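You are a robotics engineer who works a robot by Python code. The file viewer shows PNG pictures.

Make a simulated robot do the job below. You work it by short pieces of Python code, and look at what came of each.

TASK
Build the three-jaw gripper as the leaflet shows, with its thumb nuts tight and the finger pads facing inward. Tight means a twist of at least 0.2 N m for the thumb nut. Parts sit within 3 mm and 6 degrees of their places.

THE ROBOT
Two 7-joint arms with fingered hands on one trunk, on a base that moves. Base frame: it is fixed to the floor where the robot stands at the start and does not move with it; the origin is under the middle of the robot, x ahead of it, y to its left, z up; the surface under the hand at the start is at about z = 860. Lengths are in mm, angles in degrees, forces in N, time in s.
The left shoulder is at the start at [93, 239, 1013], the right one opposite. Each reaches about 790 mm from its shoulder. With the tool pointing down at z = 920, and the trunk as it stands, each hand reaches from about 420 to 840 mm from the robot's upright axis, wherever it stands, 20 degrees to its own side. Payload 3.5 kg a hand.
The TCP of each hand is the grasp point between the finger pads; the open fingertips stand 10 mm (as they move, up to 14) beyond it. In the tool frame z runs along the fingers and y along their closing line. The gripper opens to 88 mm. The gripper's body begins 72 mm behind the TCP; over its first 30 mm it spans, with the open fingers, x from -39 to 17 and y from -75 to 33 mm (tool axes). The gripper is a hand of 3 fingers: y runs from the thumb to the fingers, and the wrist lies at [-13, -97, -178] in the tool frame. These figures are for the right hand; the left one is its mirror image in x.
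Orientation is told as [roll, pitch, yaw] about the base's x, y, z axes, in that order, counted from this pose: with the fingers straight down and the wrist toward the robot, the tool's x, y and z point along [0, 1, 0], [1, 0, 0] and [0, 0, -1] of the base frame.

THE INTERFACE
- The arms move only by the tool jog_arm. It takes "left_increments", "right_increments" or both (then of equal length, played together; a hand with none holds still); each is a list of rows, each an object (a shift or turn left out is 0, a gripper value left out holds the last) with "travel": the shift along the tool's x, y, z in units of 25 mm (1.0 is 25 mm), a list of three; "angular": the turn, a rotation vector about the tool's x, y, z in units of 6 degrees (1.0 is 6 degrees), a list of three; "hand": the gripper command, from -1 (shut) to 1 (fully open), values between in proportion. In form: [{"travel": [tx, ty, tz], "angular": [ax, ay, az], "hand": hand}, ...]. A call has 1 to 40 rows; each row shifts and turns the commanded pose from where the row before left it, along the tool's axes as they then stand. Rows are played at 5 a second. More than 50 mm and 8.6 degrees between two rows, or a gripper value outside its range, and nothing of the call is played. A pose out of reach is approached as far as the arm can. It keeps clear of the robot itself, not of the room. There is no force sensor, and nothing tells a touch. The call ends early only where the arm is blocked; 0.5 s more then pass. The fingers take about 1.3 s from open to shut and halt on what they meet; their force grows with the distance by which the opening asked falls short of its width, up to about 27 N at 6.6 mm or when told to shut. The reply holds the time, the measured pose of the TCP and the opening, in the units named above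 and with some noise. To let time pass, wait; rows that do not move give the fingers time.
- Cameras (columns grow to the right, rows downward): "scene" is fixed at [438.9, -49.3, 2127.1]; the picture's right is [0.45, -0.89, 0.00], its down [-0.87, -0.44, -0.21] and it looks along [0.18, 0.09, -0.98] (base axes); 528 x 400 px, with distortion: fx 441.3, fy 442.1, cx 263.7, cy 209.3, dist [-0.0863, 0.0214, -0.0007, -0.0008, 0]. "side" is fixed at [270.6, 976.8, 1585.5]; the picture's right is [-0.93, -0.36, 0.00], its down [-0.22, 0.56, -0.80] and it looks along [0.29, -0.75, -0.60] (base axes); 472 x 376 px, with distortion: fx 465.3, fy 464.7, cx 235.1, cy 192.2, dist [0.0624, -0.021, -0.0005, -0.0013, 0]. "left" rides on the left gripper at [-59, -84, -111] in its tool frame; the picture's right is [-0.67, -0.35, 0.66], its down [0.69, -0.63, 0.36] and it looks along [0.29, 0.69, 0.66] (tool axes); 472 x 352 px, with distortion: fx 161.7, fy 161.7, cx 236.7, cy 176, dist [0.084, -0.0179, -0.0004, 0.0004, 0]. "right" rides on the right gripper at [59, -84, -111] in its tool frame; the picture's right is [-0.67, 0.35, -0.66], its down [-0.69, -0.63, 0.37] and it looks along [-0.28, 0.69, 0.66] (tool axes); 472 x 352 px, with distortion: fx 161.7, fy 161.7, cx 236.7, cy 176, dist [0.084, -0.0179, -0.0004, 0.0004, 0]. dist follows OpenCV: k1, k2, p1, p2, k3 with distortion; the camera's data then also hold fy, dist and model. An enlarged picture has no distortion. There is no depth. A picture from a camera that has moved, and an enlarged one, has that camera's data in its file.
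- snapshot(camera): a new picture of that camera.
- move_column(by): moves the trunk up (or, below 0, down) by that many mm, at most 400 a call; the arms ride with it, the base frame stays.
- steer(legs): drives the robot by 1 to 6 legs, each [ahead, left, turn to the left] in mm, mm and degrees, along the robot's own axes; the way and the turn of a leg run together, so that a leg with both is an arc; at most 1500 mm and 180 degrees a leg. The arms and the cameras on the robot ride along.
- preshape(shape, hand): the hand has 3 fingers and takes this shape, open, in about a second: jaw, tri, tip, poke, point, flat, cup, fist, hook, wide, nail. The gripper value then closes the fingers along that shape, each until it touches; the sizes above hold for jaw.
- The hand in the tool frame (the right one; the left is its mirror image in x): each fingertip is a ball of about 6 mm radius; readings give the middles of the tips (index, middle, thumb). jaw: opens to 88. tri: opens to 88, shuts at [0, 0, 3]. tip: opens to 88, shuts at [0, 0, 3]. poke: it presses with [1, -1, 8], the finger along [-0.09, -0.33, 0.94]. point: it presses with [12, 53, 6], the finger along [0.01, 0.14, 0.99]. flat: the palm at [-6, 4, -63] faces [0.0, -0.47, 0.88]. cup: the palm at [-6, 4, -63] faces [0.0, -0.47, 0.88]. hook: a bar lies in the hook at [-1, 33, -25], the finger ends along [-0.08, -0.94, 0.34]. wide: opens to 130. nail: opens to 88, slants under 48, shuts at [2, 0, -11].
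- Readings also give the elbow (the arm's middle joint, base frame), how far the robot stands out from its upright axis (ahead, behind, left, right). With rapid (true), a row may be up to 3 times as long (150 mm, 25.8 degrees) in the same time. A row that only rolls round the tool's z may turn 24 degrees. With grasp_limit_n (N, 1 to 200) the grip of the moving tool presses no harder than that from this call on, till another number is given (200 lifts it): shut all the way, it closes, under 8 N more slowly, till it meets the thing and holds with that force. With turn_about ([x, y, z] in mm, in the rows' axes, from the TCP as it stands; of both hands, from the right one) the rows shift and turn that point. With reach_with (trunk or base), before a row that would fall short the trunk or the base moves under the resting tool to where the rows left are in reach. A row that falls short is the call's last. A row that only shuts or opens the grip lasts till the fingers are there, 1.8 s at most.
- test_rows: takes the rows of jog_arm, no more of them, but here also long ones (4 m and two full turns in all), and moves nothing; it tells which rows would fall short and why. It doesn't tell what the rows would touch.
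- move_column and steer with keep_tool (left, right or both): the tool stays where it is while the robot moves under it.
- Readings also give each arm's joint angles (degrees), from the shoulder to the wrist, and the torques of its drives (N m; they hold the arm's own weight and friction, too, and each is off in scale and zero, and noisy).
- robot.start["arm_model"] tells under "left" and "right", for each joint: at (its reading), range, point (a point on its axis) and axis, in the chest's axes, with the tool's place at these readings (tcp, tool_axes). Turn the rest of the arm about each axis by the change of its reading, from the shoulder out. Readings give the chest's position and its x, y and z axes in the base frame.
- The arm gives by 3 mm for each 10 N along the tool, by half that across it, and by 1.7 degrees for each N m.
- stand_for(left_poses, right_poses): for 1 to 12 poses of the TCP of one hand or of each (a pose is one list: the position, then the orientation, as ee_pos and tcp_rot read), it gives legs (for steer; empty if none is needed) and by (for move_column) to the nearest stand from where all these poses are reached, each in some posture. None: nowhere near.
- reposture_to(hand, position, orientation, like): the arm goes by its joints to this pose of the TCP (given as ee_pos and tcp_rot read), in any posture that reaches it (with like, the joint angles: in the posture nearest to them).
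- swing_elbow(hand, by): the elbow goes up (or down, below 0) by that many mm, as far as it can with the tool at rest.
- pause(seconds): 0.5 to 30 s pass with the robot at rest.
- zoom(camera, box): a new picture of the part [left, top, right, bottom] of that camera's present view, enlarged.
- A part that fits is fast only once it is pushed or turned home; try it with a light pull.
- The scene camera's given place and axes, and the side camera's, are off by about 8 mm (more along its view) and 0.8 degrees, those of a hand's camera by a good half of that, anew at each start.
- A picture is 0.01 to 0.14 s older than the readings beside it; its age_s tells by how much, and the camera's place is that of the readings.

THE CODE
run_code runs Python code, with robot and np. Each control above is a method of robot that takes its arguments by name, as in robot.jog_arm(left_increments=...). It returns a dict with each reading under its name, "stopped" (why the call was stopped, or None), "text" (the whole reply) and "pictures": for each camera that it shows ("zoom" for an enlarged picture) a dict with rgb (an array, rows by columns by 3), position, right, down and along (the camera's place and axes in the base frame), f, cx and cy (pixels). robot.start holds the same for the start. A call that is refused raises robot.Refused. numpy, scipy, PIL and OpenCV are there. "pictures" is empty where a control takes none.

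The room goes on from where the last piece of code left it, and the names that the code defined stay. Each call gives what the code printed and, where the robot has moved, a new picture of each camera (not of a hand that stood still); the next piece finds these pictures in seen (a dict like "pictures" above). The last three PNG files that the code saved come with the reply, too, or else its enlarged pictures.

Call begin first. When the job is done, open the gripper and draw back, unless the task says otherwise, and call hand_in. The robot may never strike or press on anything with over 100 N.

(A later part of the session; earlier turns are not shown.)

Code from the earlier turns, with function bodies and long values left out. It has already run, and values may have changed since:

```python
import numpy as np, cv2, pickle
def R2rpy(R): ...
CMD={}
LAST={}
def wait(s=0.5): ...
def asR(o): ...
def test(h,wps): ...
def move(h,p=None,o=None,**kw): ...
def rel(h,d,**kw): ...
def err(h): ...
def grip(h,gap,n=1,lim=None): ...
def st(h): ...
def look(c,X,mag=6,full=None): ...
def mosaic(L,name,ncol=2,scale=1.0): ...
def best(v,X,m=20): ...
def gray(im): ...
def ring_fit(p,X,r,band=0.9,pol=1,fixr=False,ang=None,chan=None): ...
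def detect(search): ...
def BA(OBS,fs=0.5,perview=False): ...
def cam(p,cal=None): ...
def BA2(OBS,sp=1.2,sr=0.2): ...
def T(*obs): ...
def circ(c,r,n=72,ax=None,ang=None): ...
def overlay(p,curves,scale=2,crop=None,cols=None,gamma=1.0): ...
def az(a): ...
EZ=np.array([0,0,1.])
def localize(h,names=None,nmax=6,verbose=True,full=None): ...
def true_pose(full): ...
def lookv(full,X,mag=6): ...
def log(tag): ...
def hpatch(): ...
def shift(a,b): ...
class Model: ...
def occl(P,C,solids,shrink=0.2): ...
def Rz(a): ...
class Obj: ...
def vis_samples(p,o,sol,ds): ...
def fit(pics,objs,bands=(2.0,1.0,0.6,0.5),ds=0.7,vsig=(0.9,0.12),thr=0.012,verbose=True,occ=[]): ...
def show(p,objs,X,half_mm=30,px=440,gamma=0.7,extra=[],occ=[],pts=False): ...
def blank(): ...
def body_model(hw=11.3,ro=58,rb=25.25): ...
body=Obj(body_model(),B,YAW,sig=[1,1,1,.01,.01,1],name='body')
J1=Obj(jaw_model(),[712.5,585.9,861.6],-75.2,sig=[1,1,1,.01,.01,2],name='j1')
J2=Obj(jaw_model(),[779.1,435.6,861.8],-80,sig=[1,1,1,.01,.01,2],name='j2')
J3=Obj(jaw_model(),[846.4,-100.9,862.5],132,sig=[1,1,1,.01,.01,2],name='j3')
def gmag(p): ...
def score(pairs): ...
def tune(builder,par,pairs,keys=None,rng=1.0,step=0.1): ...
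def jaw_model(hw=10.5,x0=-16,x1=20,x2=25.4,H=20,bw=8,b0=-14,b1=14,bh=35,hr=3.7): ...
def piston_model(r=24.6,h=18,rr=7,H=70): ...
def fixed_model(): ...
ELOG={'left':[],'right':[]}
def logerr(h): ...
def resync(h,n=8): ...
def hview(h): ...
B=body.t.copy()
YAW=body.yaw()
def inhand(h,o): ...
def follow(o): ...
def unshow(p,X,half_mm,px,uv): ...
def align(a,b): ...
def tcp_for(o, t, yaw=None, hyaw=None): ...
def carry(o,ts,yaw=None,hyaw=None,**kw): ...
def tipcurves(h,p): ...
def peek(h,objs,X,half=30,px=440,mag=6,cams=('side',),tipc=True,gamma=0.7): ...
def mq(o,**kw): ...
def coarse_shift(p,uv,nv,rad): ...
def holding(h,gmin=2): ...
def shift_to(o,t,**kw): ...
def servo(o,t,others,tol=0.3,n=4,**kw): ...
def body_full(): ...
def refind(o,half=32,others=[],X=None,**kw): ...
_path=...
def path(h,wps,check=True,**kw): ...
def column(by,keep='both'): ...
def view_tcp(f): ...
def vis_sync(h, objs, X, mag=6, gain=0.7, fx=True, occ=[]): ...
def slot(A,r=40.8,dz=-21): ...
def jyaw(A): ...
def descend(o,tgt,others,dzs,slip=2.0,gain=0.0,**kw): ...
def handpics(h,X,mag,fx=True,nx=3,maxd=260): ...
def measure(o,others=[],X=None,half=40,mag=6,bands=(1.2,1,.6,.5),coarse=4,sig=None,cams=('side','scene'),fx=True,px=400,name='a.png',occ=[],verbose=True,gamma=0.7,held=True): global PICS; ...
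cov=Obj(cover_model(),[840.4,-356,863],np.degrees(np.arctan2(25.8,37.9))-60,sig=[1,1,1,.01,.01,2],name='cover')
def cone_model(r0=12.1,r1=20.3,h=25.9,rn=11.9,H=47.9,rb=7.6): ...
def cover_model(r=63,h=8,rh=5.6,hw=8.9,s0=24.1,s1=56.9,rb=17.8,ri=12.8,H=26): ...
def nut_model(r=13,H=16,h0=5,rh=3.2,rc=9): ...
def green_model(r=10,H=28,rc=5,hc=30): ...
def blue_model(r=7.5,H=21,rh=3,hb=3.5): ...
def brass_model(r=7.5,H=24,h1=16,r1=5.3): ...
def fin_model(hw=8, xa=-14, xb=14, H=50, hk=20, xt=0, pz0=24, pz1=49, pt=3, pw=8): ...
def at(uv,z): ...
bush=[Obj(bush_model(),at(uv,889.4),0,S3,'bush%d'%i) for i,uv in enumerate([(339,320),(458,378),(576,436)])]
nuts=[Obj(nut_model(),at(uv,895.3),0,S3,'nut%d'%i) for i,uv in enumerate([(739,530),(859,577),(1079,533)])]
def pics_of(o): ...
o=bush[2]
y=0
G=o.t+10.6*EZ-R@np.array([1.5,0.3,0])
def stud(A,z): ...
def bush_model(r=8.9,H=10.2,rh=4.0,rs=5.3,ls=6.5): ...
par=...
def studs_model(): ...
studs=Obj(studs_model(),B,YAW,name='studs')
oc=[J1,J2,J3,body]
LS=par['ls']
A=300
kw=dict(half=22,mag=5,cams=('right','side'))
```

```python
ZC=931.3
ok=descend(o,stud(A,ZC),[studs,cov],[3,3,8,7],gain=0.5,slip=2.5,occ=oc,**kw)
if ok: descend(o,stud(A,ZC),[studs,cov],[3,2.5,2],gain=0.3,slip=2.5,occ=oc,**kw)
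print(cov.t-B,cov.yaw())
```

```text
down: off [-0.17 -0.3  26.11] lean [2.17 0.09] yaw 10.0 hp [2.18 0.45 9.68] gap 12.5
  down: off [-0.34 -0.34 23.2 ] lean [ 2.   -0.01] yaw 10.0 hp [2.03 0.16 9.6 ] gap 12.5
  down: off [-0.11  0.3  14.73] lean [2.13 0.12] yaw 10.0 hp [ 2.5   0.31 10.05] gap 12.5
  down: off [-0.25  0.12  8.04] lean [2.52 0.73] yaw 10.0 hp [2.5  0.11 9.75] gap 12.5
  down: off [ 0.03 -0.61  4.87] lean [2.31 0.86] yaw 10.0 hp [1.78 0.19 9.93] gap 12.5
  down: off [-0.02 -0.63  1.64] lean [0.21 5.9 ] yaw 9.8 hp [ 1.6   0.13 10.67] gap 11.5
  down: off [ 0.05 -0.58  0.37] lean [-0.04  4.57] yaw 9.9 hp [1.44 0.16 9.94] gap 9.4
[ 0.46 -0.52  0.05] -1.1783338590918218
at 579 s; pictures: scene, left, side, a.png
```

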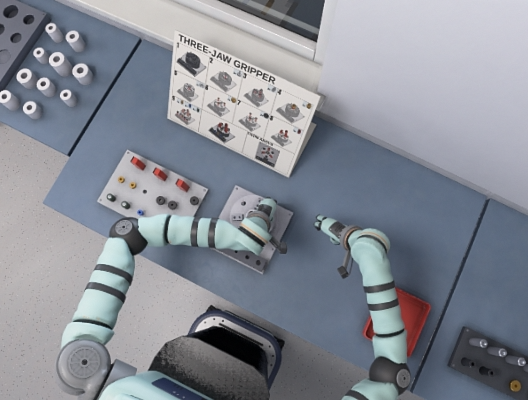

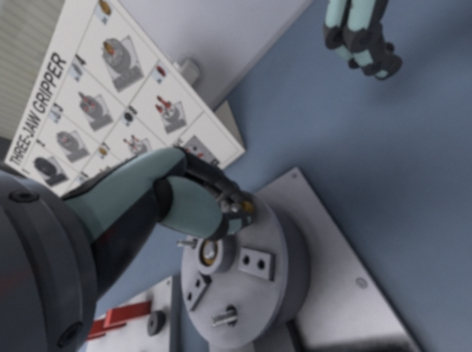

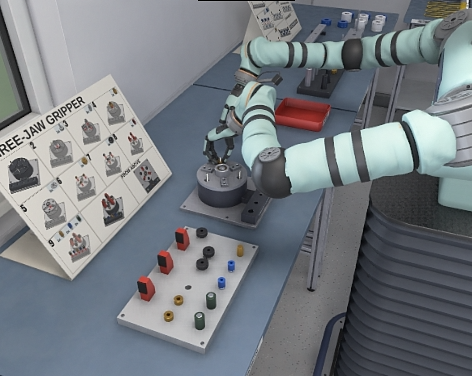

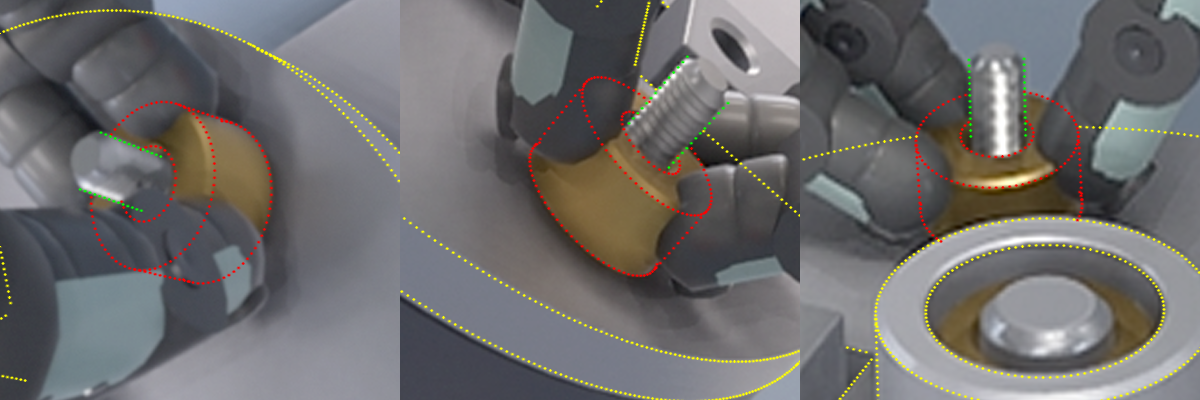

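```python
lib=r'''
def check(o,tgt,others,occ,cams=('right','scene','side'),half=22,name='b.png',sig=[1,1,1.5,2,2,.01]):
    o.t=np.array(tgt,float); o.sig=sig; measure(o,others,occ=occ,held=False,half=half,cams=cams,name=name,verbose=False,coarse=3,px=300); print('CHECK',o.name,o.t-np.array(tgt),'lean',o.tilt(),'yaw %.1f'%o.yaw()); o.sig=None
def pick_round(h,o,y,zt,gap,lim,ctx,lift=12,offx=1.5,offy=0.3,half=22,gmin=8,sig=[2,2,2,4,4,.01],cams=('side',)):
    R=asR(y); G=o.t+zt*EZ-R@np.array([offx if h=='left' else -offx,offy,0]); grip(h,gap)
    path(h,[(G+85*EZ,y),(G+14*EZ,y)]); logerr(h)
    vis_sync(h,ctx,o.w([0,0,zt-4]),gain=0.8,mag=4)
    move(h,G,y,step=4); logerr(h); z0=o.t[2]
    grip(h,0,lim=lim); wait(0.7); st(h); inhand(h,o)
    rel(h,[0,0,lift],step=3); follow(o); o.sig=sig
    measure(o,fx=False,half=half,cams=cams,name='c.png',px=300); print('hp',o.hp,'lifted',o.t[2]-z0); holding(h,gmin)
    assert abs(o.t[2]-z0-lift)<3.5
'''
open('lib20.py','w').write(lib); exec(lib)
grip('left',26); wait(0.5); rel('left',[0,0,50],step=8); logerr('left')
move('left',[600,300,1000],0); logerr('left')
o.R=np.eye(3); check(o,stud(A,ZC),[studs,cov],oc); print(cov.t-B,cov.yaw())
o=bush[1]; pick_round('left',o,0,9.3,30,5,[bush[1]]+nuts[:1])
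rel('left',[0,0,80],step=15); follow(o); holding('left',8); A=180
carry(o,[[590,250,975],stud(A,975)],hyaw=-50,step=22); holding('left',8)
carry(o,[stud(A,953.3+LS+5)],step=6)
oc=[J1,J2,J3,body,bush[2]]
measure(o,[studs,cov],occ=oc,**kw); print(o.t-stud(A,953.3+LS+5))
```

```text
CHECK bush2 [ 0.07  0.14 -0.32] lean [ 0.01 -0.26] yaw 0.0
[ 0.5  -0.28  0.1 ] -1.3011388464162024
   bush1 [('left', '156/190')]
   nut0 []
   fixed []
   view d [-0.28 -0.61 -0.13 -0.   -0.03  0.  ]
   true-cmd [-1.42  0.47 -1.42] reading-cmd [-0.39 -0.02 -1.45 -0.1   0.2   0.2 ]
left pos [580.1 459.6 888.4] rpy [-0.1  0.2  0.2] err [ 0.11  0.58  0.15 -0.1   0.2   0.2 ] gap 13.1 tips [[-4.6, 10.8, 4.7], [9.9, 11.8, 3.2], [0.1, -13.3, 1.9]] q [27, 86, -46, 99, 71, -38, 45]
   bush1 [('left', '141/194'), ('side', '166/194')]
   bush1 t=[578.6  460.33 891.38] yaw=0.01 lean=[-0.48  3.3 ] sd [0.3  0.48 0.64 0.42 0.51 0.01]
   view d [ 0.38  0.58 -0.41 -0.01 -0.   -0.  ]
hp [ 1.31 -1.39  8.87] lifted 12.433277395719983
   bush1 [('left', '129/194'), ('right', '135/213'), ('side', '127/204')]
   studs [('left', '42/119'), ('right', '41/60'), ('side', '82/148')]
   cover [('left', '419/892'), ('right', '390/448'), ('side', '838/1258'), ('left', '145/145'), ('left', '17/17'), ('right', '117/191')]
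   fixed [('right', '7/32'), ('side', '20/182'), ('left', '49/120'), ('left', '88/127'), ('left', '95/130'), ('right', '28/32'), ('right', '194/229')]
   bush1 t=[593.46  95.79 963.75] yaw=-50.00 lean=[ 0.76 -0.88] sd [0.06 0.09 0.06 0.42 0.34 0.01]
   cover t=[640.08  94.55 923.44] yaw=-1.21 lean=[-0.09  0.14] sd [0.03 0.06 0.04 0.03 0.03 0.05]
   view d [-0.38  0.53  0.09  0.08 -0.14  0.04]
   view d [ 0.58 -0.27  1.59 -0.03 -0.14 -0.04]
[-0.17  0.06 -0.45]
at 606 s; pictures: scene, left, side, b.png, c.png, a.png
```

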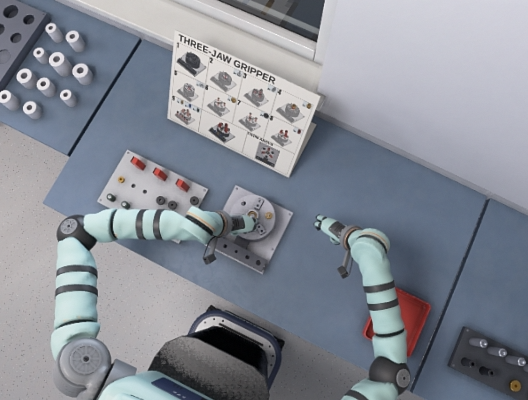

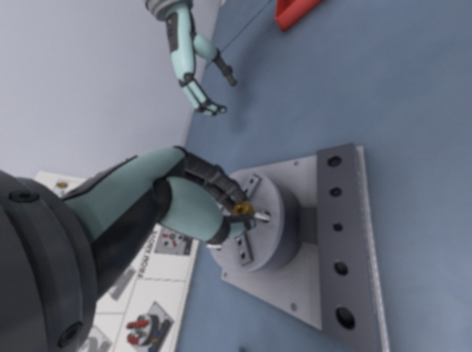

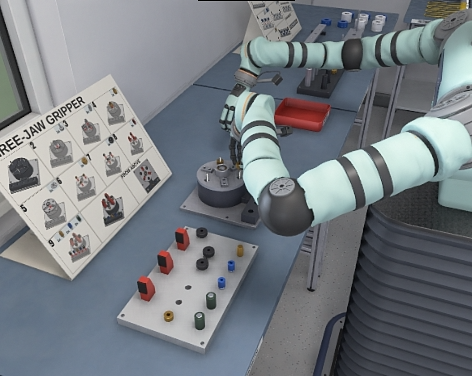

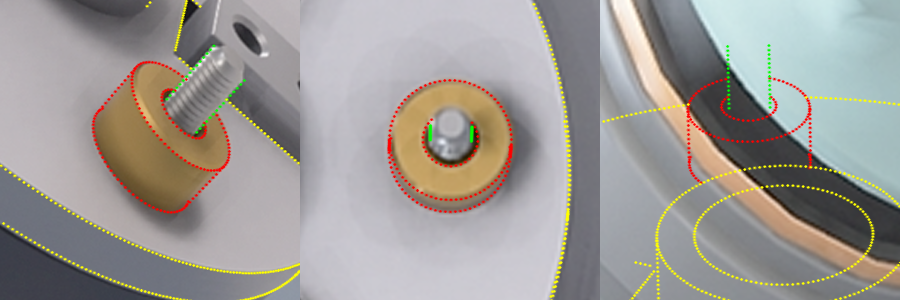

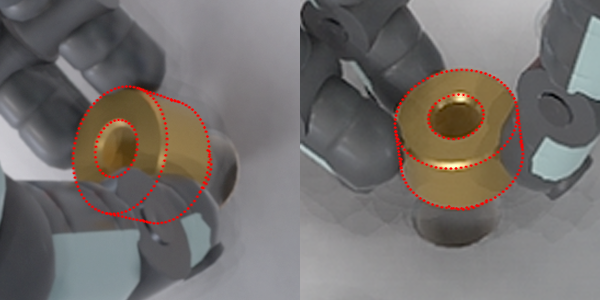

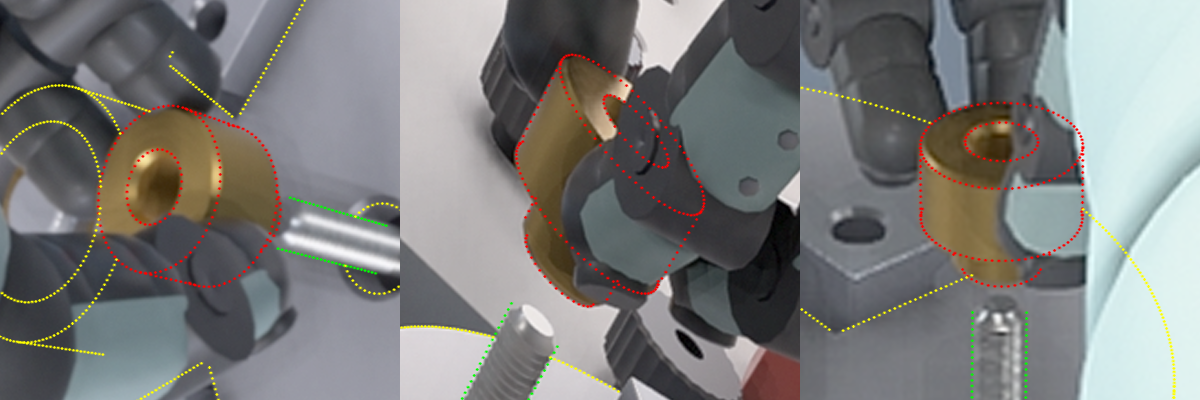

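```python
def put_bush(o,A):
    servo(o,stud(A,953.3+LS+1.5),[studs,cov],tol=0.4,n=4,occ=oc,**kw)
    ok=descend(o,stud(A,ZC),[studs,cov],[3,3,8,7],gain=0.5,slip=2.5,occ=oc,**kw)
    if ok: ok=descend(o,stud(A,ZC),[studs,cov],[3,2.5,2],gain=0.3,slip=2.5,occ=oc,**kw)
    return ok and o.t[2]-ZC<1.8
assert put_bush(o,A)
grip('left',25); wait(0.5); rel('left',[0,0,50],step=8); logerr('left')
move('left',[570,400,990],0); logerr('left')
o.R=np.eye(3); check(o,stud(A,ZC),[studs,cov],oc,cams=('right','scene')); print(cov.t-B,cov.yaw())
o=bush[0]; pick_round('left',o,0,9.3,30,5,[bush[0]])
rel('left',[0,0,80],step=15); follow(o); holding('left',8); A=60
carry(o,[[620,280,975],stud(A,975)],hyaw=-20,step=22); holding('left',8)
carry(o,[stud(A,953.3+LS+5)],step=6)
oc=[J1,J2,J3,body,bush[2],bush[1]]
measure(o,[studs,cov],occ=oc,**kw); print(o.t-stud(A,953.3+LS+5))
```

```text
servo off [ 0.09 -0.07  0.43] lean [ 0.33 -1.34] yaw -50.0 gap 12.2
  down: off [ 0.26  0.02 27.64] lean [ 0.26 -0.93] yaw -50.0 hp [ 1.49 -1.34  8.09] gap 12.2
  down: off [ 0.56 -0.1  24.16] lean [-2.39 -1.28] yaw -50.0 hp [ 1.72 -0.98  8.58] gap 12.4
  down: off [ 0.04  0.39 16.09] lean [-2.21 -3.  ] yaw -50.0 hp [ 1.82 -1.47  8.67] gap 12.5
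  down: off [ 0.68 -0.05  9.39] lean [ 0.95 -1.45] yaw -50.1 hp [ 2.18 -0.86  8.37] gap 12.4
  down: off [ 0.85 -0.33  6.18] lean [-0.71 -1.55] yaw -50.0 hp [ 2.27 -0.39  8.58] gap 12.0
  down: off [ 0.77 -0.25  3.79] lean [ 0.34 -2.08] yaw -50.0 hp [ 2.39 -0.27  8.48] gap 12.2
  down: off [0.46 0.16 1.24] lean [ 1.   -1.41] yaw -50.1 hp [ 2.52 -0.57  9.05] gap 11.2
CHECK bush1 [ 0.31  0.88 -0.64] lean [ 0.11 -0.44] yaw 0.0
[ 0.43 -0.22  0.03] -1.479889579723565
   bush0 [('left', '144/188')]
   fixed [('left', '7/32'), ('left', '29/32')]
   view d [-0.37 -1.16  0.22 -0.03 -0.05  0.06]
   true-cmd [ 0.6   1.2  -0.94] reading-cmd [ 1.9   1.49 -1.31  0.2  -0.   -0.2 ]
left pos [581.8 499.9 888.6] rpy [ 0.2  0.  -0.2] err [ 1.5   0.79  0.39  0.2  -0.   -0.2 ] gap 9.7 tips [[-5.5, 10.6, 3.7], [8.9, 11.4, 2.9], [0.0, -14.2, 3.2]] q [28, 88, -48, 92, 82, -33, 30]
   bush0 [('left', '143/194'), ('side', '166/194')]
   bush0 t=[578.34 500.7  891.02] yaw=-0.00 lean=[0.26 1.44] sd [0.32 0.46 0.67 0.44 0.54 0.01]
   view d [ 0.44  0.3  -0.39 -0.01 -0.   -0.  ]
hp [ 1.59 -1.96  9.19] lifted 12.111799910905916
   bush0 [('left', '142/192'), ('right', '149/214'), ('side', '141/204')]
   studs [('left', '37/58'), ('right', '28/50'), ('side', '52/122')]
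   cover [('left', '266/297'), ('right', '364/467'), ('side', '828/1293'), ('left', '138/178'), ('left', '163/166'), ('right', '93/182')]
   fixed [('left', '30/32'), ('left', '32/32'), ('left', '30/32'), ('right', '29/32'), ('right', '189/227')]
   bush0 t=[665.88 135.89 964.94] yaw=-20.00 lean=[-0.31 -1.37] sd [0.06 0.08 0.06 0.31 0.32 0.01]
   cover t=[640.03  94.58 923.41] yaw=-1.37 lean=[-0.08  0.15] sd [0.03 0.05 0.04 0.03 0.03 0.05]
   view d [-1.26 -0.09  0.46  0.11  0.08  0.01]
   view d [-0.41 -0.37  0.42 -0.06 -0.14 -0.01]
[2.68 1.33 0.74]
at 645 s; pictures: scene, left, side, b.png, c.png, a.png
```

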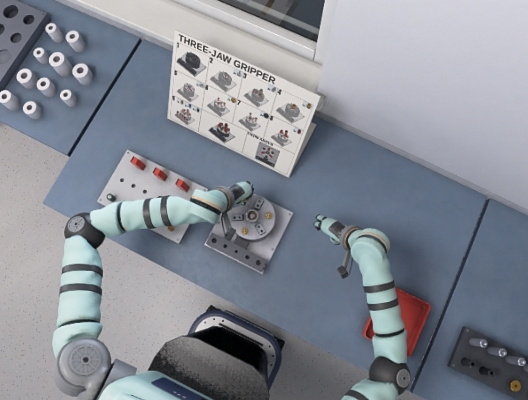

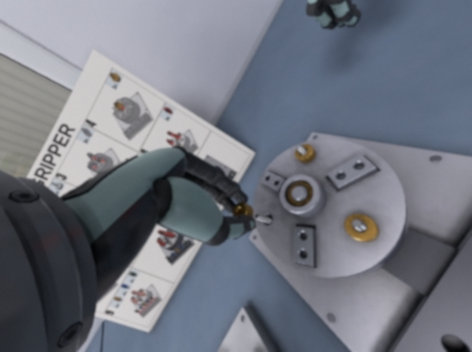

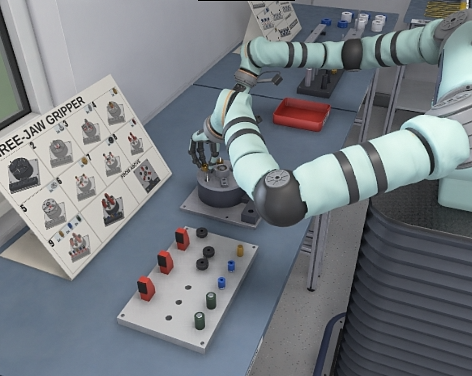

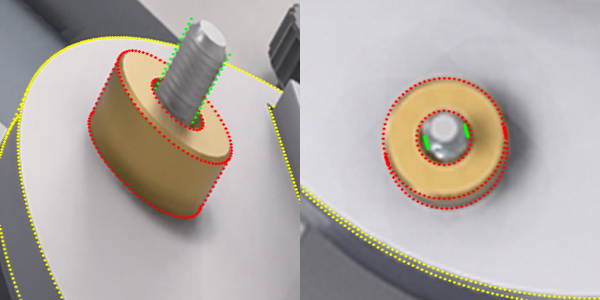

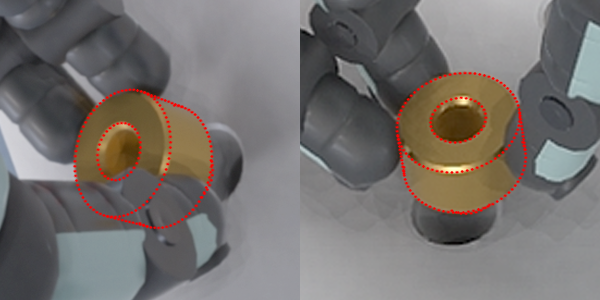

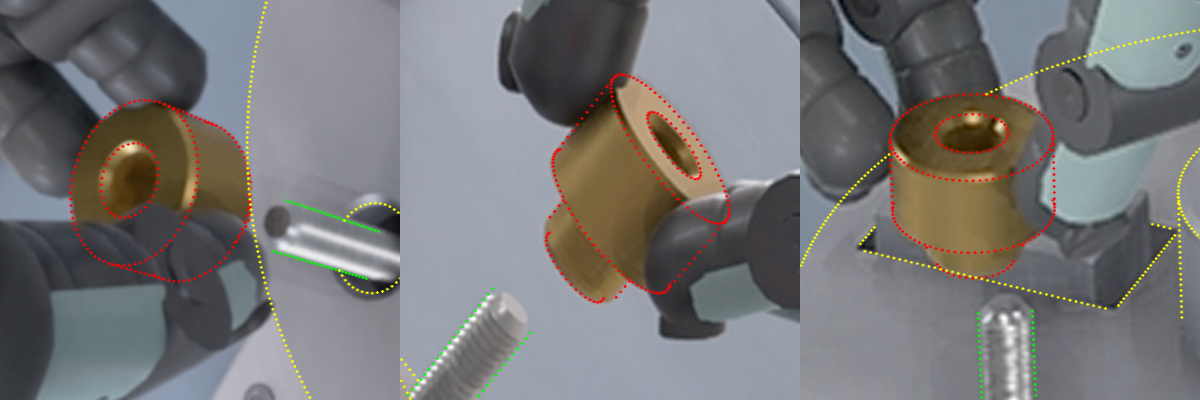

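```python
servo(o,stud(A,953.3+LS+4),[studs,cov],tol=0.8,n=2,occ=oc,**kw)
assert put_bush(o,A)
grip('left',25); wait(0.5); rel('left',[0,0,50],step=8); logerr('left')
move('left',[560,360,1000],0); logerr('left')
o.R=np.eye(3); check(o,stud(A,ZC),[studs,cov],oc,cams=('right','scene')); print(cov.t-B,cov.yaw())
bs=look('scene',B,5); f=hview('right'); br=lookv(f,B+15*EZ,3.5)
mosaic([bs,br],'a.png',2,1.3)
```

```text
servo off [-0.49 -0.23 -0.63] lean [-0.11 -1.23] yaw -20.0 gap 12.1
  servo off [-0.57 -0.06 -0.32] lean [ 0.04 -4.57] yaw -19.9 gap 9.8
  servo off [ 0.57 -0.06  0.22] lean [ 0.45 -3.73] yaw -20.0 gap 10.9
  servo off [-0.42 -0.05 -0.32] lean [ 0.76 -3.18] yaw -20.0 gap 11.7
  servo off [0.29 0.93 0.06] lean [ 0.98 -3.23] yaw -20.0 gap 11.7
  down: off [ 0.45 -0.52 26.41] lean [ 0.63 -3.23] yaw -20.0 hp [ 3.21 -0.04  9.53] gap 11.7
  down: off [ 0.02  0.09 23.13] lean [ 0.93 -3.07] yaw -20.0 hp [ 3.46 -0.34  9.82] gap 11.7
  down: off [-0.31  0.05 15.28] lean [ 1.   -3.36] yaw -20.0 hp [ 3.36 -0.64  9.66] gap 11.7
  down: off [-0.26 -0.13  8.51] lean [ 0.55 -2.3 ] yaw -20.0 hp [ 3.19 -0.69  9.42] gap 11.7
  down: off [-0.13  0.28  5.17] lean [ 0.98 -0.66] yaw -20.1 hp [ 3.54 -0.77  9.78] gap 11.7
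  down: off [ 0.29 -0.07  4.04] lean [-0.31  1.03] yaw -20.1 hp [ 3.45 -0.32  8.41] gap 11.7
  down: off [-0.21  0.44  1.2 ] lean [-0.01 -1.24] yaw -20.1 hp [ 3.75 -0.87  9.25] gap 9.1
CHECK bush0 [ 0.41  0.29 -0.58] lean [ 0.23 -0.45] yaw 0.0
[ 0.36 -0.01  0.02] -1.262335184460242
at 670 s; pictures: scene, left, side, b.png, a.png
```

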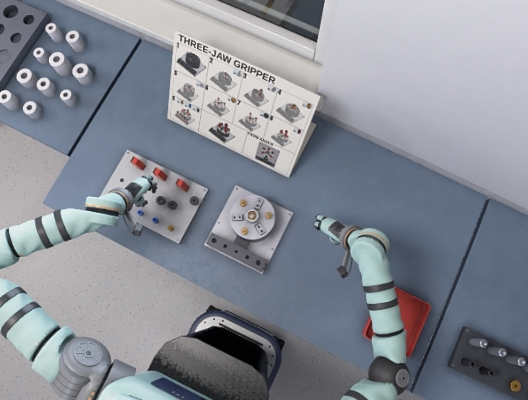

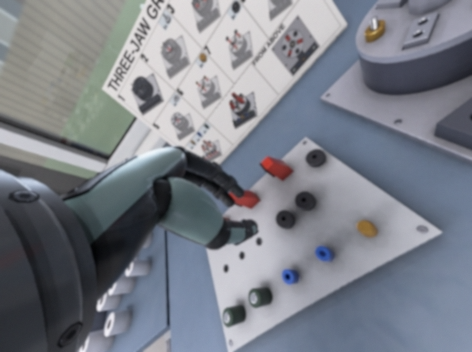

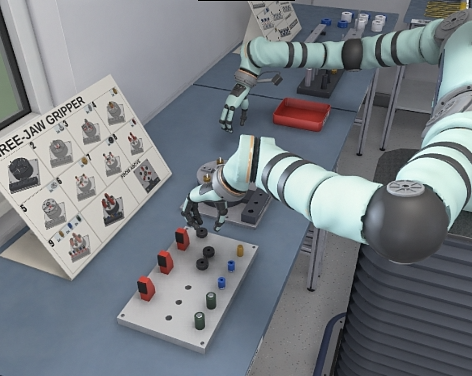

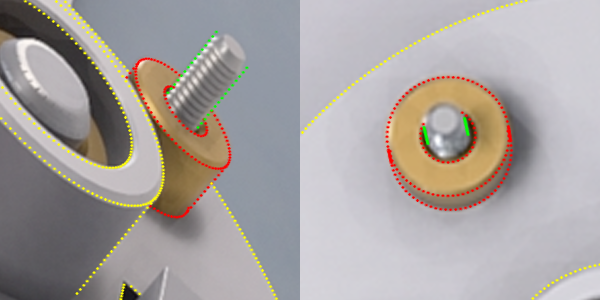

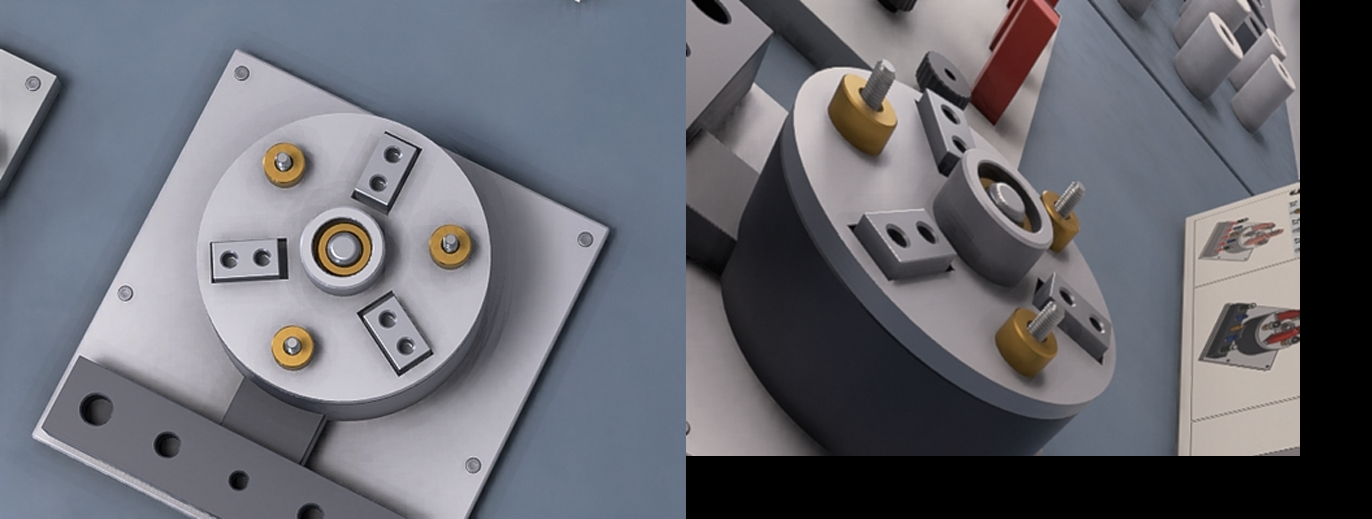

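```python
def nut_model(r=12.9,H=15.8,h0=6,rh=3.2,rc=8):
    m=Model(); m.cyl(r,h0,H-0.1).cyl(rc,0,h0).ring(r-0.4,H).ring(r,h0+0.3).ring(rc,0.2).ring(rh,H); return m
for n in nuts: n.m=nut_model(); n.zc=8; n.t[2]=879.1
for A in(60,180,300):
    for ya,yb in[(60,-130),(40,-110),(30,-90)]:
        p=stud(A,965); t=test('left',[(p,0),(p,ya),(p,(ya+yb)/2),(p,yb)]); print(A,ya,yb,t.split('\n')[0][:150])
        if 'every' in t: break
o=nuts[1]; pick_round('left',o,0,13.3,36,6,[nuts[1],nuts[0]],lift=8,half=25,gmin=15)
```

```text
60 60 -130 every row is in reach
180 60 -130 every row is in reach
300 60 -130 every row is in reach
   nut1 [('left', '118/226')]
   nut0 [('left', '66/238')]
   fixed [('left', '29/32'), ('left', '31/32')]
   view d [-0.47 -1.16  1.02  0.05  0.01 -0.01]
   true-cmd [ 0.97 -0.31  1.19] reading-cmd [ 0.72 -0.76  0.7   0.    0.2  -0.2 ]
left pos [576.7 321.3 891.9] rpy [ 0.   0.1 -0.2] err [-0.58 -0.96 -0.5   0.    0.1  -0.2 ] gap 18.2 tips [[-5.9, 14.1, 2.7], [9.7, 14.1, 4.3], [0.0, -17.6, 1.8]] q [35, 76, -50, 115, 56, -62, 78]
   nut1 [('left', '142/230'), ('side', '180/253')]
   nut1 t=[575.54 324.35 886.44] yaw=0.03 lean=[ 2.05 -1.53] sd [0.28 0.55 0.56 0.4  0.44 0.01]
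   view d [ 0.5   0.13 -0.12  0.01 -0.02 -0.  ]
hp [ 2.1  -1.74 13.96] lifted 7.34424824168218
at 679 s; pictures: scene, left, side, c.png
```

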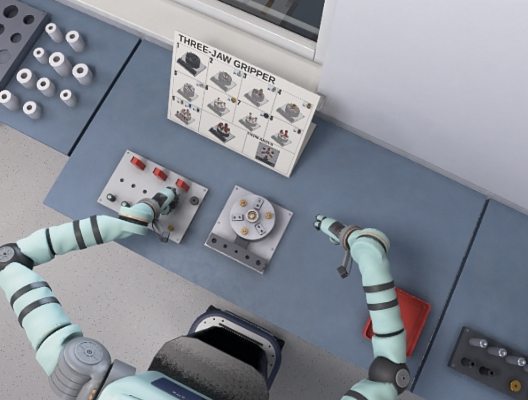

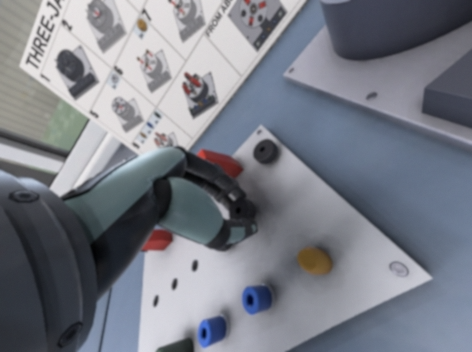

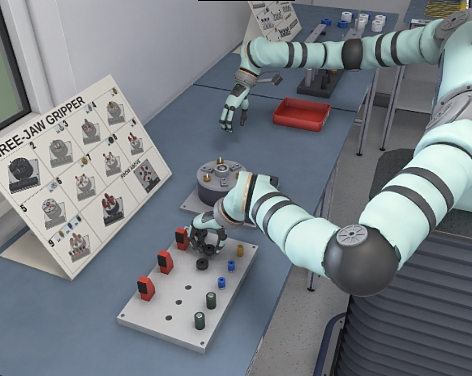

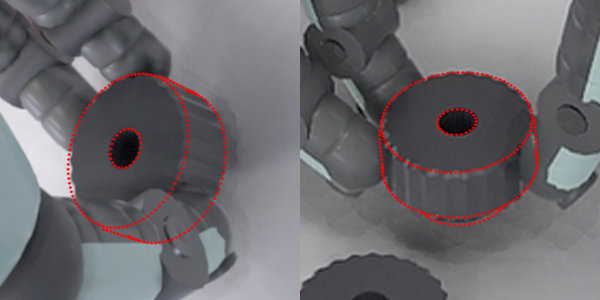

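```python
move('right',[670,-175,950],66)
rel('left',[0,0,85],step=15); follow(o); holding('left',14); A=300
carry(o,[stud(A,975)],hyaw=45,step=22); holding('left',14)
carry(o,[stud(A,959)],step=6)
cov.sig=None; oc=[J1,J2,J3,body]; ctx=[studs,cov]+bush
kw=dict(half=25,mag=5,cams=('right','side'))
measure(o,ctx,occ=oc,**kw); print(o.t-stud(A,959))
par=dict(r=12.9,H=15.8,h0=6,rh=3.2,rc=8); par=tune(nut_model,par,[(p,o) for p in PICS[1:]],keys=['rc','h0'],rng=1.5); print(par)
for n in nuts: n.m=nut_model(**par)
carry(o,[stud(A,956.5)],step=3); measure(o,ctx,occ=oc,**kw); print(o.t-stud(A,956.5),o.hp); st('left')
```

```text
nut1 [('left', '143/230'), ('right', '141/277'), ('side', '154/264')]
   studs [('left', '23/63'), ('right', '52/64'), ('side', '43/96')]
   cover [('left', '373/648'), ('right', '524/773'), ('side', '688/944'), ('left', '66/66'), ('left', '125/133'), ('right', '113/254'), ('right', '126/187')]
   bush0 [('left', '31/167'), ('right', '58/91'), ('side', '85/148')]
   bush1 [('side', '54/169')]
   bush2 [('left', '135/164'), ('right', '140/166'), ('side', '110/141')]
   fixed [('side', '29/32'), ('left', '26/32'), ('left', '32/32'), ('right', '15/35'), ('right', '211/248')]
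   nut1 t=[663.3   56.06 959.17] yaw=45.00 lean=[-1.23  1.59] sd [0.07 0.09 0.04 0.24 0.27 0.01]
   view d [ 1.85  0.64 -0.6  -0.11  0.22 -0.05]
   view d [ 0.15 -0.54  0.46 -0.03 -0.14  0.01]
[1.26 1.16 0.17]
{'r': 12.9, 'H': 15.8, 'h0': 5.4, 'rh': 3.2, 'rc': 7.7}
   nut1 [('left', '121/228'), ('right', '175/275'), ('side', '188/262')]
   studs [('left', '17/49'), ('right', '44/52'), ('side', '48/95'), ('left', '25/32')]
   cover [('left', '350/658'), ('right', '515/784'), ('side', '758/976'), ('left', '55/55'), ('left', '126/130'), ('left', '314/337'), ('right', '113/254'), ('right', '136/187')]
   bush0 [('left', '44/168'), ('right', '34/55'), ('side', '90/168')]
   bush1 [('side', '54/169'), ('left', '143/166')]
   bush2 [('left', '130/153'), ('right', '146/166'), ('side', '108/141')]
   fixed [('side', '29/32'), ('left', '24/32'), ('left', '32/32'), ('left', '115/150'), ('right', '16/35'), ('right', '205/248')]
   nut1 t=[660.91  55.2  955.91] yaw=45.00 lean=[-0.98  0.1 ] sd [0.06 0.09 0.03 0.22 0.25 0.01]
   view d [ 1.23  1.7   0.15 -0.12  0.03 -0.07]
   view d [ 0.12 -0.62  0.63 -0.06 -0.13 -0.01]
[-1.13  0.31 -0.59] [ 3.04 -0.63 14.42]
left pos [662.1  54.1 970.2] rpy [ 0.4 -2.1 44.9] err [-1.07  1.09 -0.12 -0.19  0.1  -0.05] gap 17.6 tips [[-5.2, 14.0, 3.5], [9.4, 13.6, 4.2], [0.3, -17.1, 2.1]] q [79, 22, -69, 80, 91, -134, 161]
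at 689 s; pictures: scene, right, left, side, a.png
```

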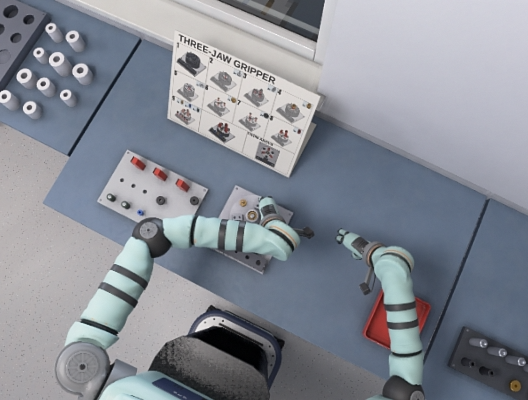

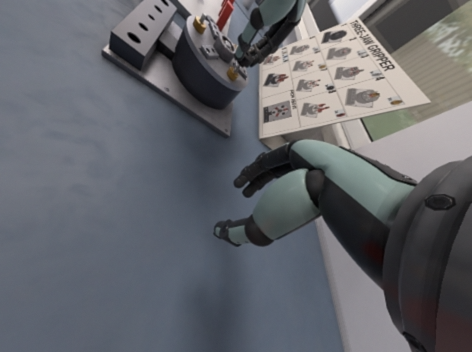

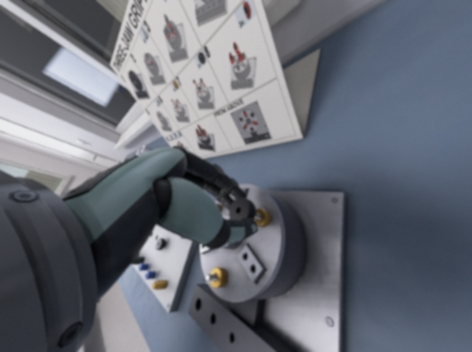

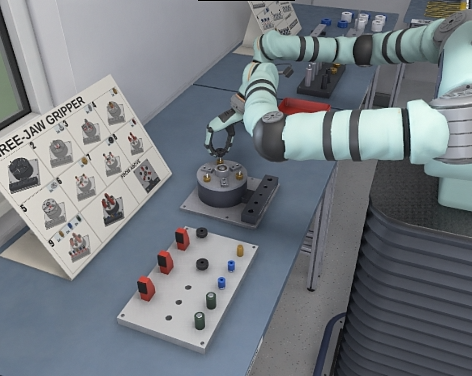

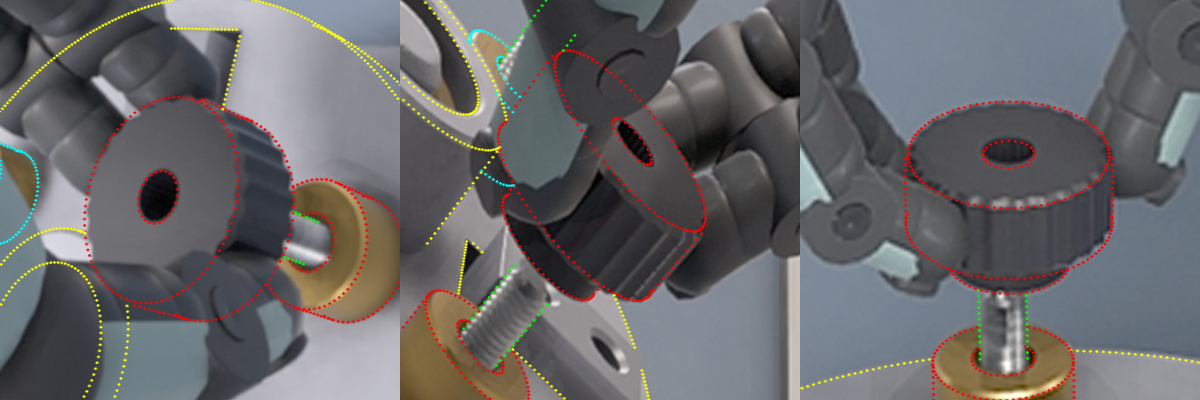

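```python
servo(o,stud(A,954.5),ctx,tol=0.35,n=4,occ=oc,**kw)
descend(o,stud(A,941.1),ctx,[1.5,1.5,1.5,1.5,1.5,1.5],gain=0.6,slip=1.6,occ=oc,**kw); st('left')
```

```text
servo off [-0.2   0.3   0.67] lean [-0.83  0.04] yaw 45.0 gap 17.6
  servo off [ 0.46 -1.1  -0.08] lean [-1.23 -0.05] yaw 45.0 gap 17.6
  servo off [ 0.64  0.61 -0.89] lean [-1.08  0.03] yaw 45.0 gap 17.6
  servo off [-0.15 -0.37  0.38] lean [-1.16  0.02] yaw 45.0 gap 17.6
  down: off [-0.47 -0.71 12.25] lean [-1.07  0.02] yaw 45.0 hp [ 2.01 -1.16 14.35] gap 17.6
  down: off [ 0.09  0.25 11.46] lean [-0.96 -0.07] yaw 45.0 hp [ 2.2  -0.56 13.66] gap 17.6
  down: off [ 0.23 -0.19  9.68] lean [-0.92  0.03] yaw 45.0 hp [ 1.85 -0.64 13.94] gap 17.6
  down: off [-0.19  0.07  7.89] lean [-0.68  0.14] yaw 45.0 hp [ 2.16 -0.75 14.22] gap 17.6
  down: off [0.3  0.6  6.29] lean [-0.66  0.64] yaw 45.0 hp [ 2.29 -0.09 14.35] gap 17.6
  down: off [0.17 0.34 4.83] lean [-1.17  0.71] yaw 45.0 hp [ 2.33  0.01 14.31] gap 17.6
left pos [664.1  54.  960. ] rpy [ 0.6 -2.1 44.9] err [ 0.58  0.91 -0.21 -0.04  0.24 -0.05] gap 17.6 tips [[-5.2, 14.0, 3.5], [9.4, 13.6, 4.2], [0.3, -17.1, 2.1]] q [78, 22, -70, 79, 88, -133, 160]
at 699 s; pictures: scene, left, side, a.png
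```

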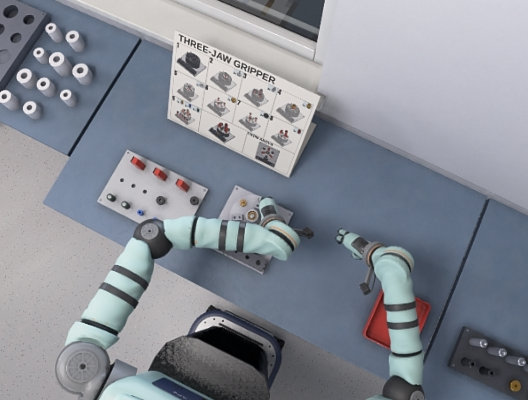

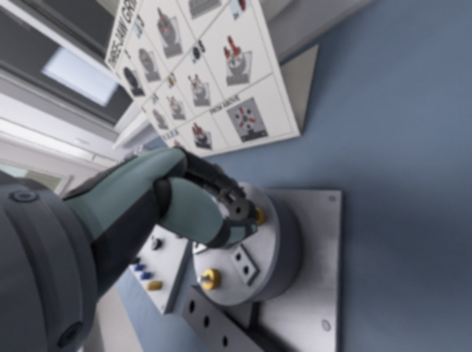

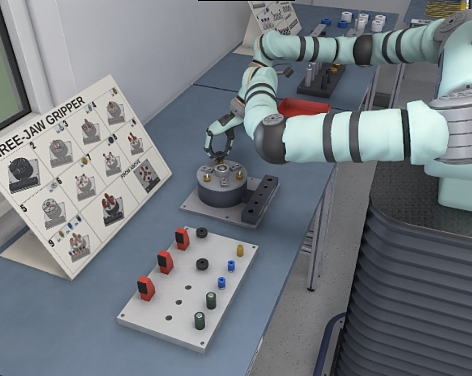

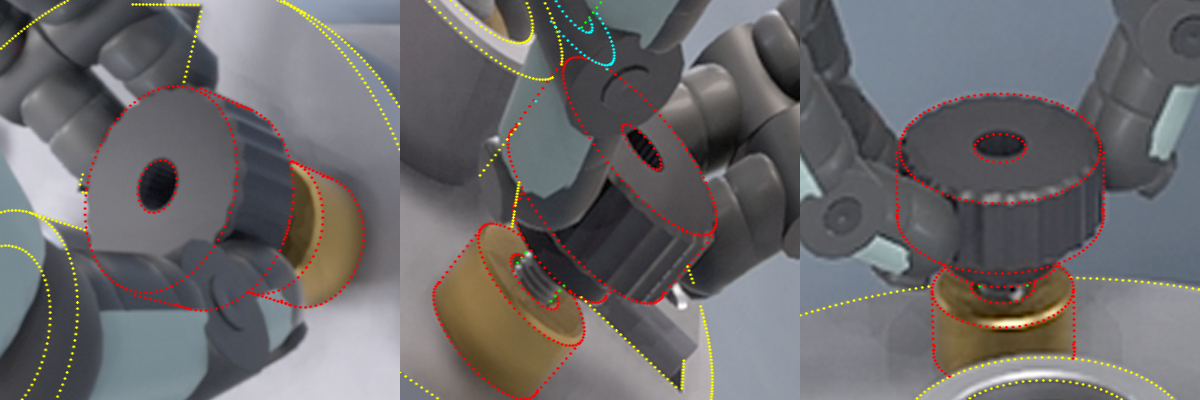

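```python
descend(o,stud(A,941.1),ctx,[1.3,1.3,1.3,1.3],gain=0.5,slip=1.6,occ=oc,**kw); st('left')
```

```text
down: off [ 0.13 -0.    3.8 ] lean [-1.36  1.14] yaw 45.0 hp [ 2.18 -0.06 14.04] gap 17.6
  down: off [ 0.05 -0.01  3.78] lean [-0.55  1.4 ] yaw 45.0 hp [ 2.2  -0.03 12.76] gap 17.7
  down: off [-0.06 -0.03  3.8 ] lean [0.12 1.46] yaw 45.0 hp [ 2.25 -0.06 11.44] gap 17.7
  it stopped following
left pos [663.3  53.1 957.2] rpy [ 0.6 -2.1 44.9] err [-0.05  0.18  0.89 -0.04  0.24 -0.05] gap 17.7 tips [[-5.2, 14.0, 3.5], [9.4, 13.6, 4.2], [0.3, -17.1, 2.1]] q [78, 22, -70, 79, 88, -132, 160]
at 702 s; pictures: scene, side, a.png
```

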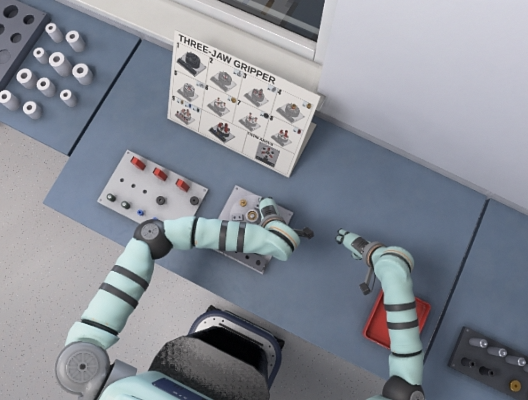

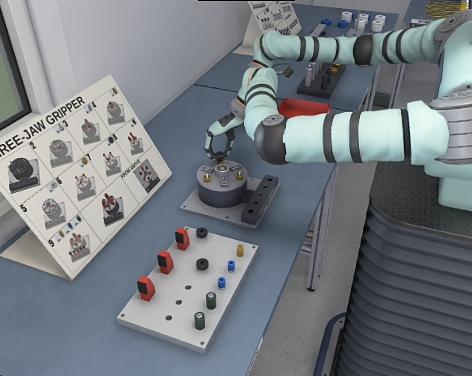

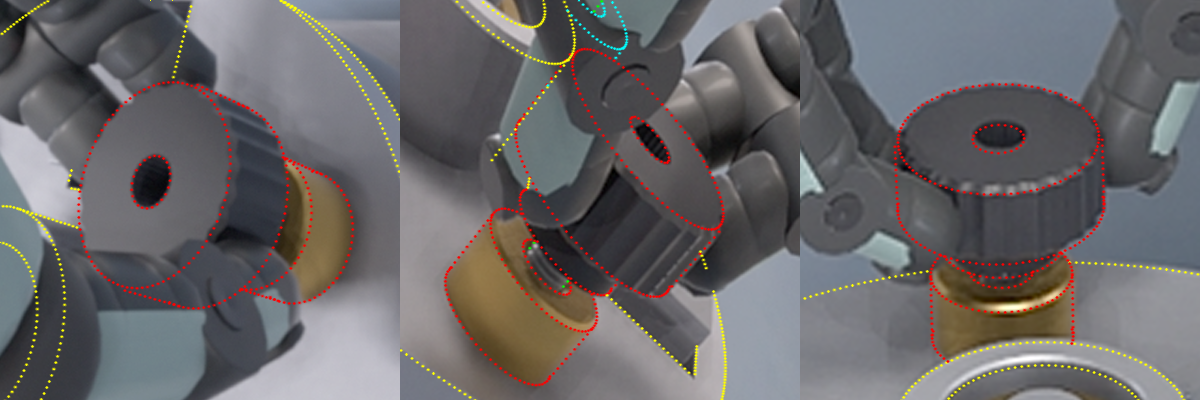

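```python
lib=r'''
def twist(h,c,deg,dz=0,astep=7.5,**kw):
    p,R=CMD[h]; c=np.array([c[0],c[1],p[2]]); n=int(np.ceil(abs(deg)/astep)); w=np.r_[0.4,np.ones(n),0.4] if n>2 else np.ones(n); s=np.cumsum(w)/w.sum()
    wps=[(c+Rz(deg*a)@(p-c)+dz*a*EZ,Rz(deg*a)@R) for a in s]
    t=test(h,wps[::2][:19]+wps[-1:])
    if 'every row is in reach' not in t: raise RuntimeError(t.split('\n')[0])
    return _path(h,wps,astep=8.5,ease=False,**kw)
def hyaw(h): return R2rpy(CMD[h][1])[2]
'''
open('lib21.py','w').write(lib); exec(lib)
print(np.mean(ELOG['left'][-12:],0),len(ELOG['left']))
rel('left',[0,0,0.7]); S=stud(A,941.1)
for k in range(3):
    twist('left',S,-50); o.t=np.array([S[0],S[1],o.t[2]]); o.R=np.eye(3)
    measure(o,ctx,occ=oc,verbose=False,**kw); print('yaw',hyaw('left'),'off',o.t-S,'lean',o.tilt(),'hp',o.hp,'err',err('left'),LAST['left_finger_gap'],LAST['left_fingertips'])
st('left')
```

```text
[ 0.76  0.43 -0.21  0.02  0.13 -0.01] 14
yaw -5.048284976602226 off [-0.04 -0.08  3.78] lean [0.43 1.51] hp [ 2.14 -0.05 12.16] err [-0.27  0.07  0.79 -0.04  0.21  0.05] 16.7 [[-5.4, 15.3, 3.2], [8.7, 14.6, 3.8], [0.5, -17.1, 3.4]]
yaw -55.048284976602226 off [0.12 0.37 3.56] lean [-1.15 -2.29] hp [ 2.53 -0.26 12.38] err [-0.87 -0.55  0.49 -0.17  0.08  0.14] 17.7 [[-5.4, 15.3, 3.2], [9.8, 14.8, 3.6], [1.1, -15.6, 2.5]]
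yaw -105.04828497660215 off [ 0.82 -2.14  1.02] lean [-2.6 -0.3] hp [ 3.55  1.73 15.  ] err [ 0.38 -1.15  0.99  0.    0.37 -0.17] 16.9 [[-5.0, 13.9, 3.4], [9.8, 14.8, 3.6], [0.2, -17.2, 2.7]]
left pos [660.3  54.8 958. ] rpy [   0.1   -2.4 -105.2] err [ 0.38 -1.15  0.99  0.    0.37 -0.17] gap 16.9 tips [[-5.0, 13.9, 3.4], [9.8, 14.8, 3.6], [0.2, -17.2, 2.7]] q [72, 30, -55, 56, 134, -92, -46]
at 710 s; pictures: scene, left, side, a.png
```

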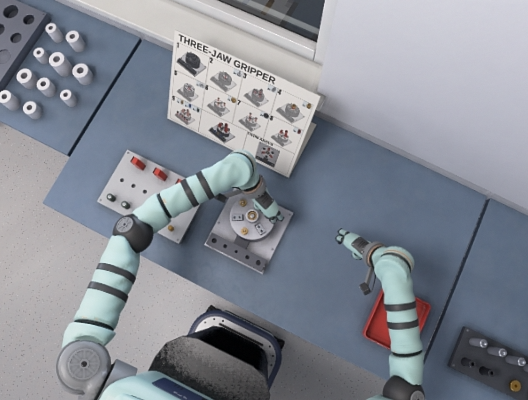

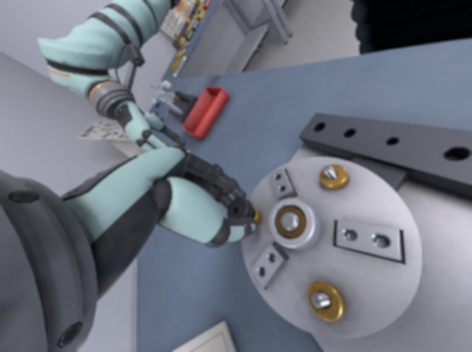

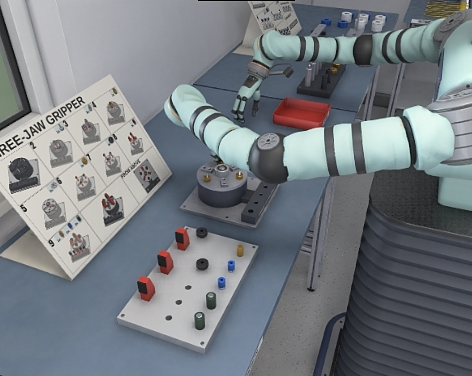

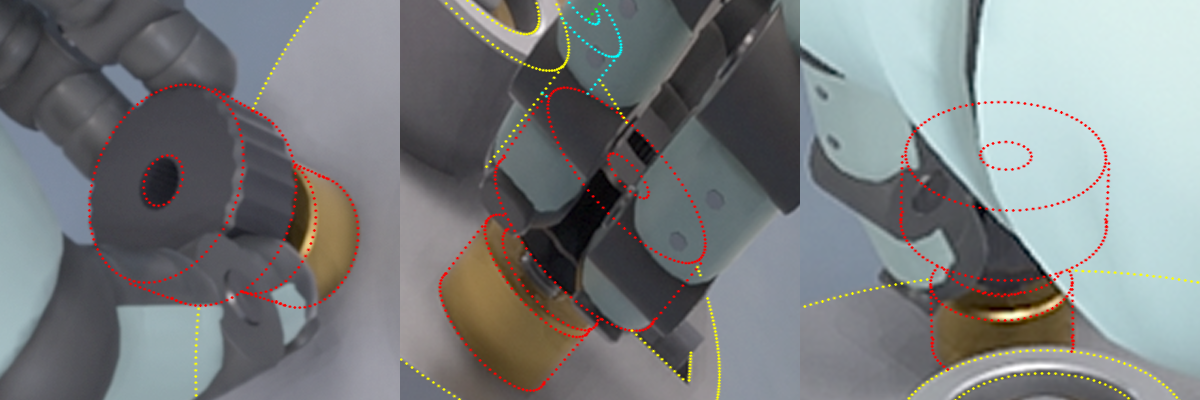

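```python
lib=r'''
def nutpose(h,S,y,z):
    R=asR(y); return np.array([S[0],S[1],z])-R@np.array([2.0 if h=='left' else -2.0,-0.2,0]),R
def nutz(o,S,h,cams=('side',),name='a.png'):
    o.t=np.array([S[0],S[1],o.t[2]]); o.R=np.eye(3); o.h=h
    measure(o,ctx,occ=oc,verbose=False,sig=[.15,.15,1.5,.7,.7,.01],coarse=0,bands=(1.2,.8,.5),half=25,mag=5,cams=cams,name=name,fx=False); return o.t[2]-941.1
'''
open('lib22.py','w').write(lib); exec(lib)
grip('left',31); wait(0.5); rel('left',[0,0,6],step=3)
twist('left',S,155); move('left',*nutpose('left',S,50,944.5+13.5+5))
o.t[2]=944.5; print(nutz(o,S,'left',('right','side')),o.tilt(),o.hp); st('left')
```

```text
3.4455321674860215 [-0.21  1.23] [ 1.95 -0.27 18.45]
left pos [664.1  55.7 962.1] rpy [ 0.2  0.1 50.1] err [ 0.4   1.94 -0.9   0.05  0.22  0.1 ] gap 32.0 tips [[-5.3, 20.7, 2.5], [8.9, 21.5, 3.3], [-0.3, -21.5, 1.8]] q [83, 23, -75, 77, 96, -130, 164]
at 719 s; pictures: scene, left, side, a.png
```

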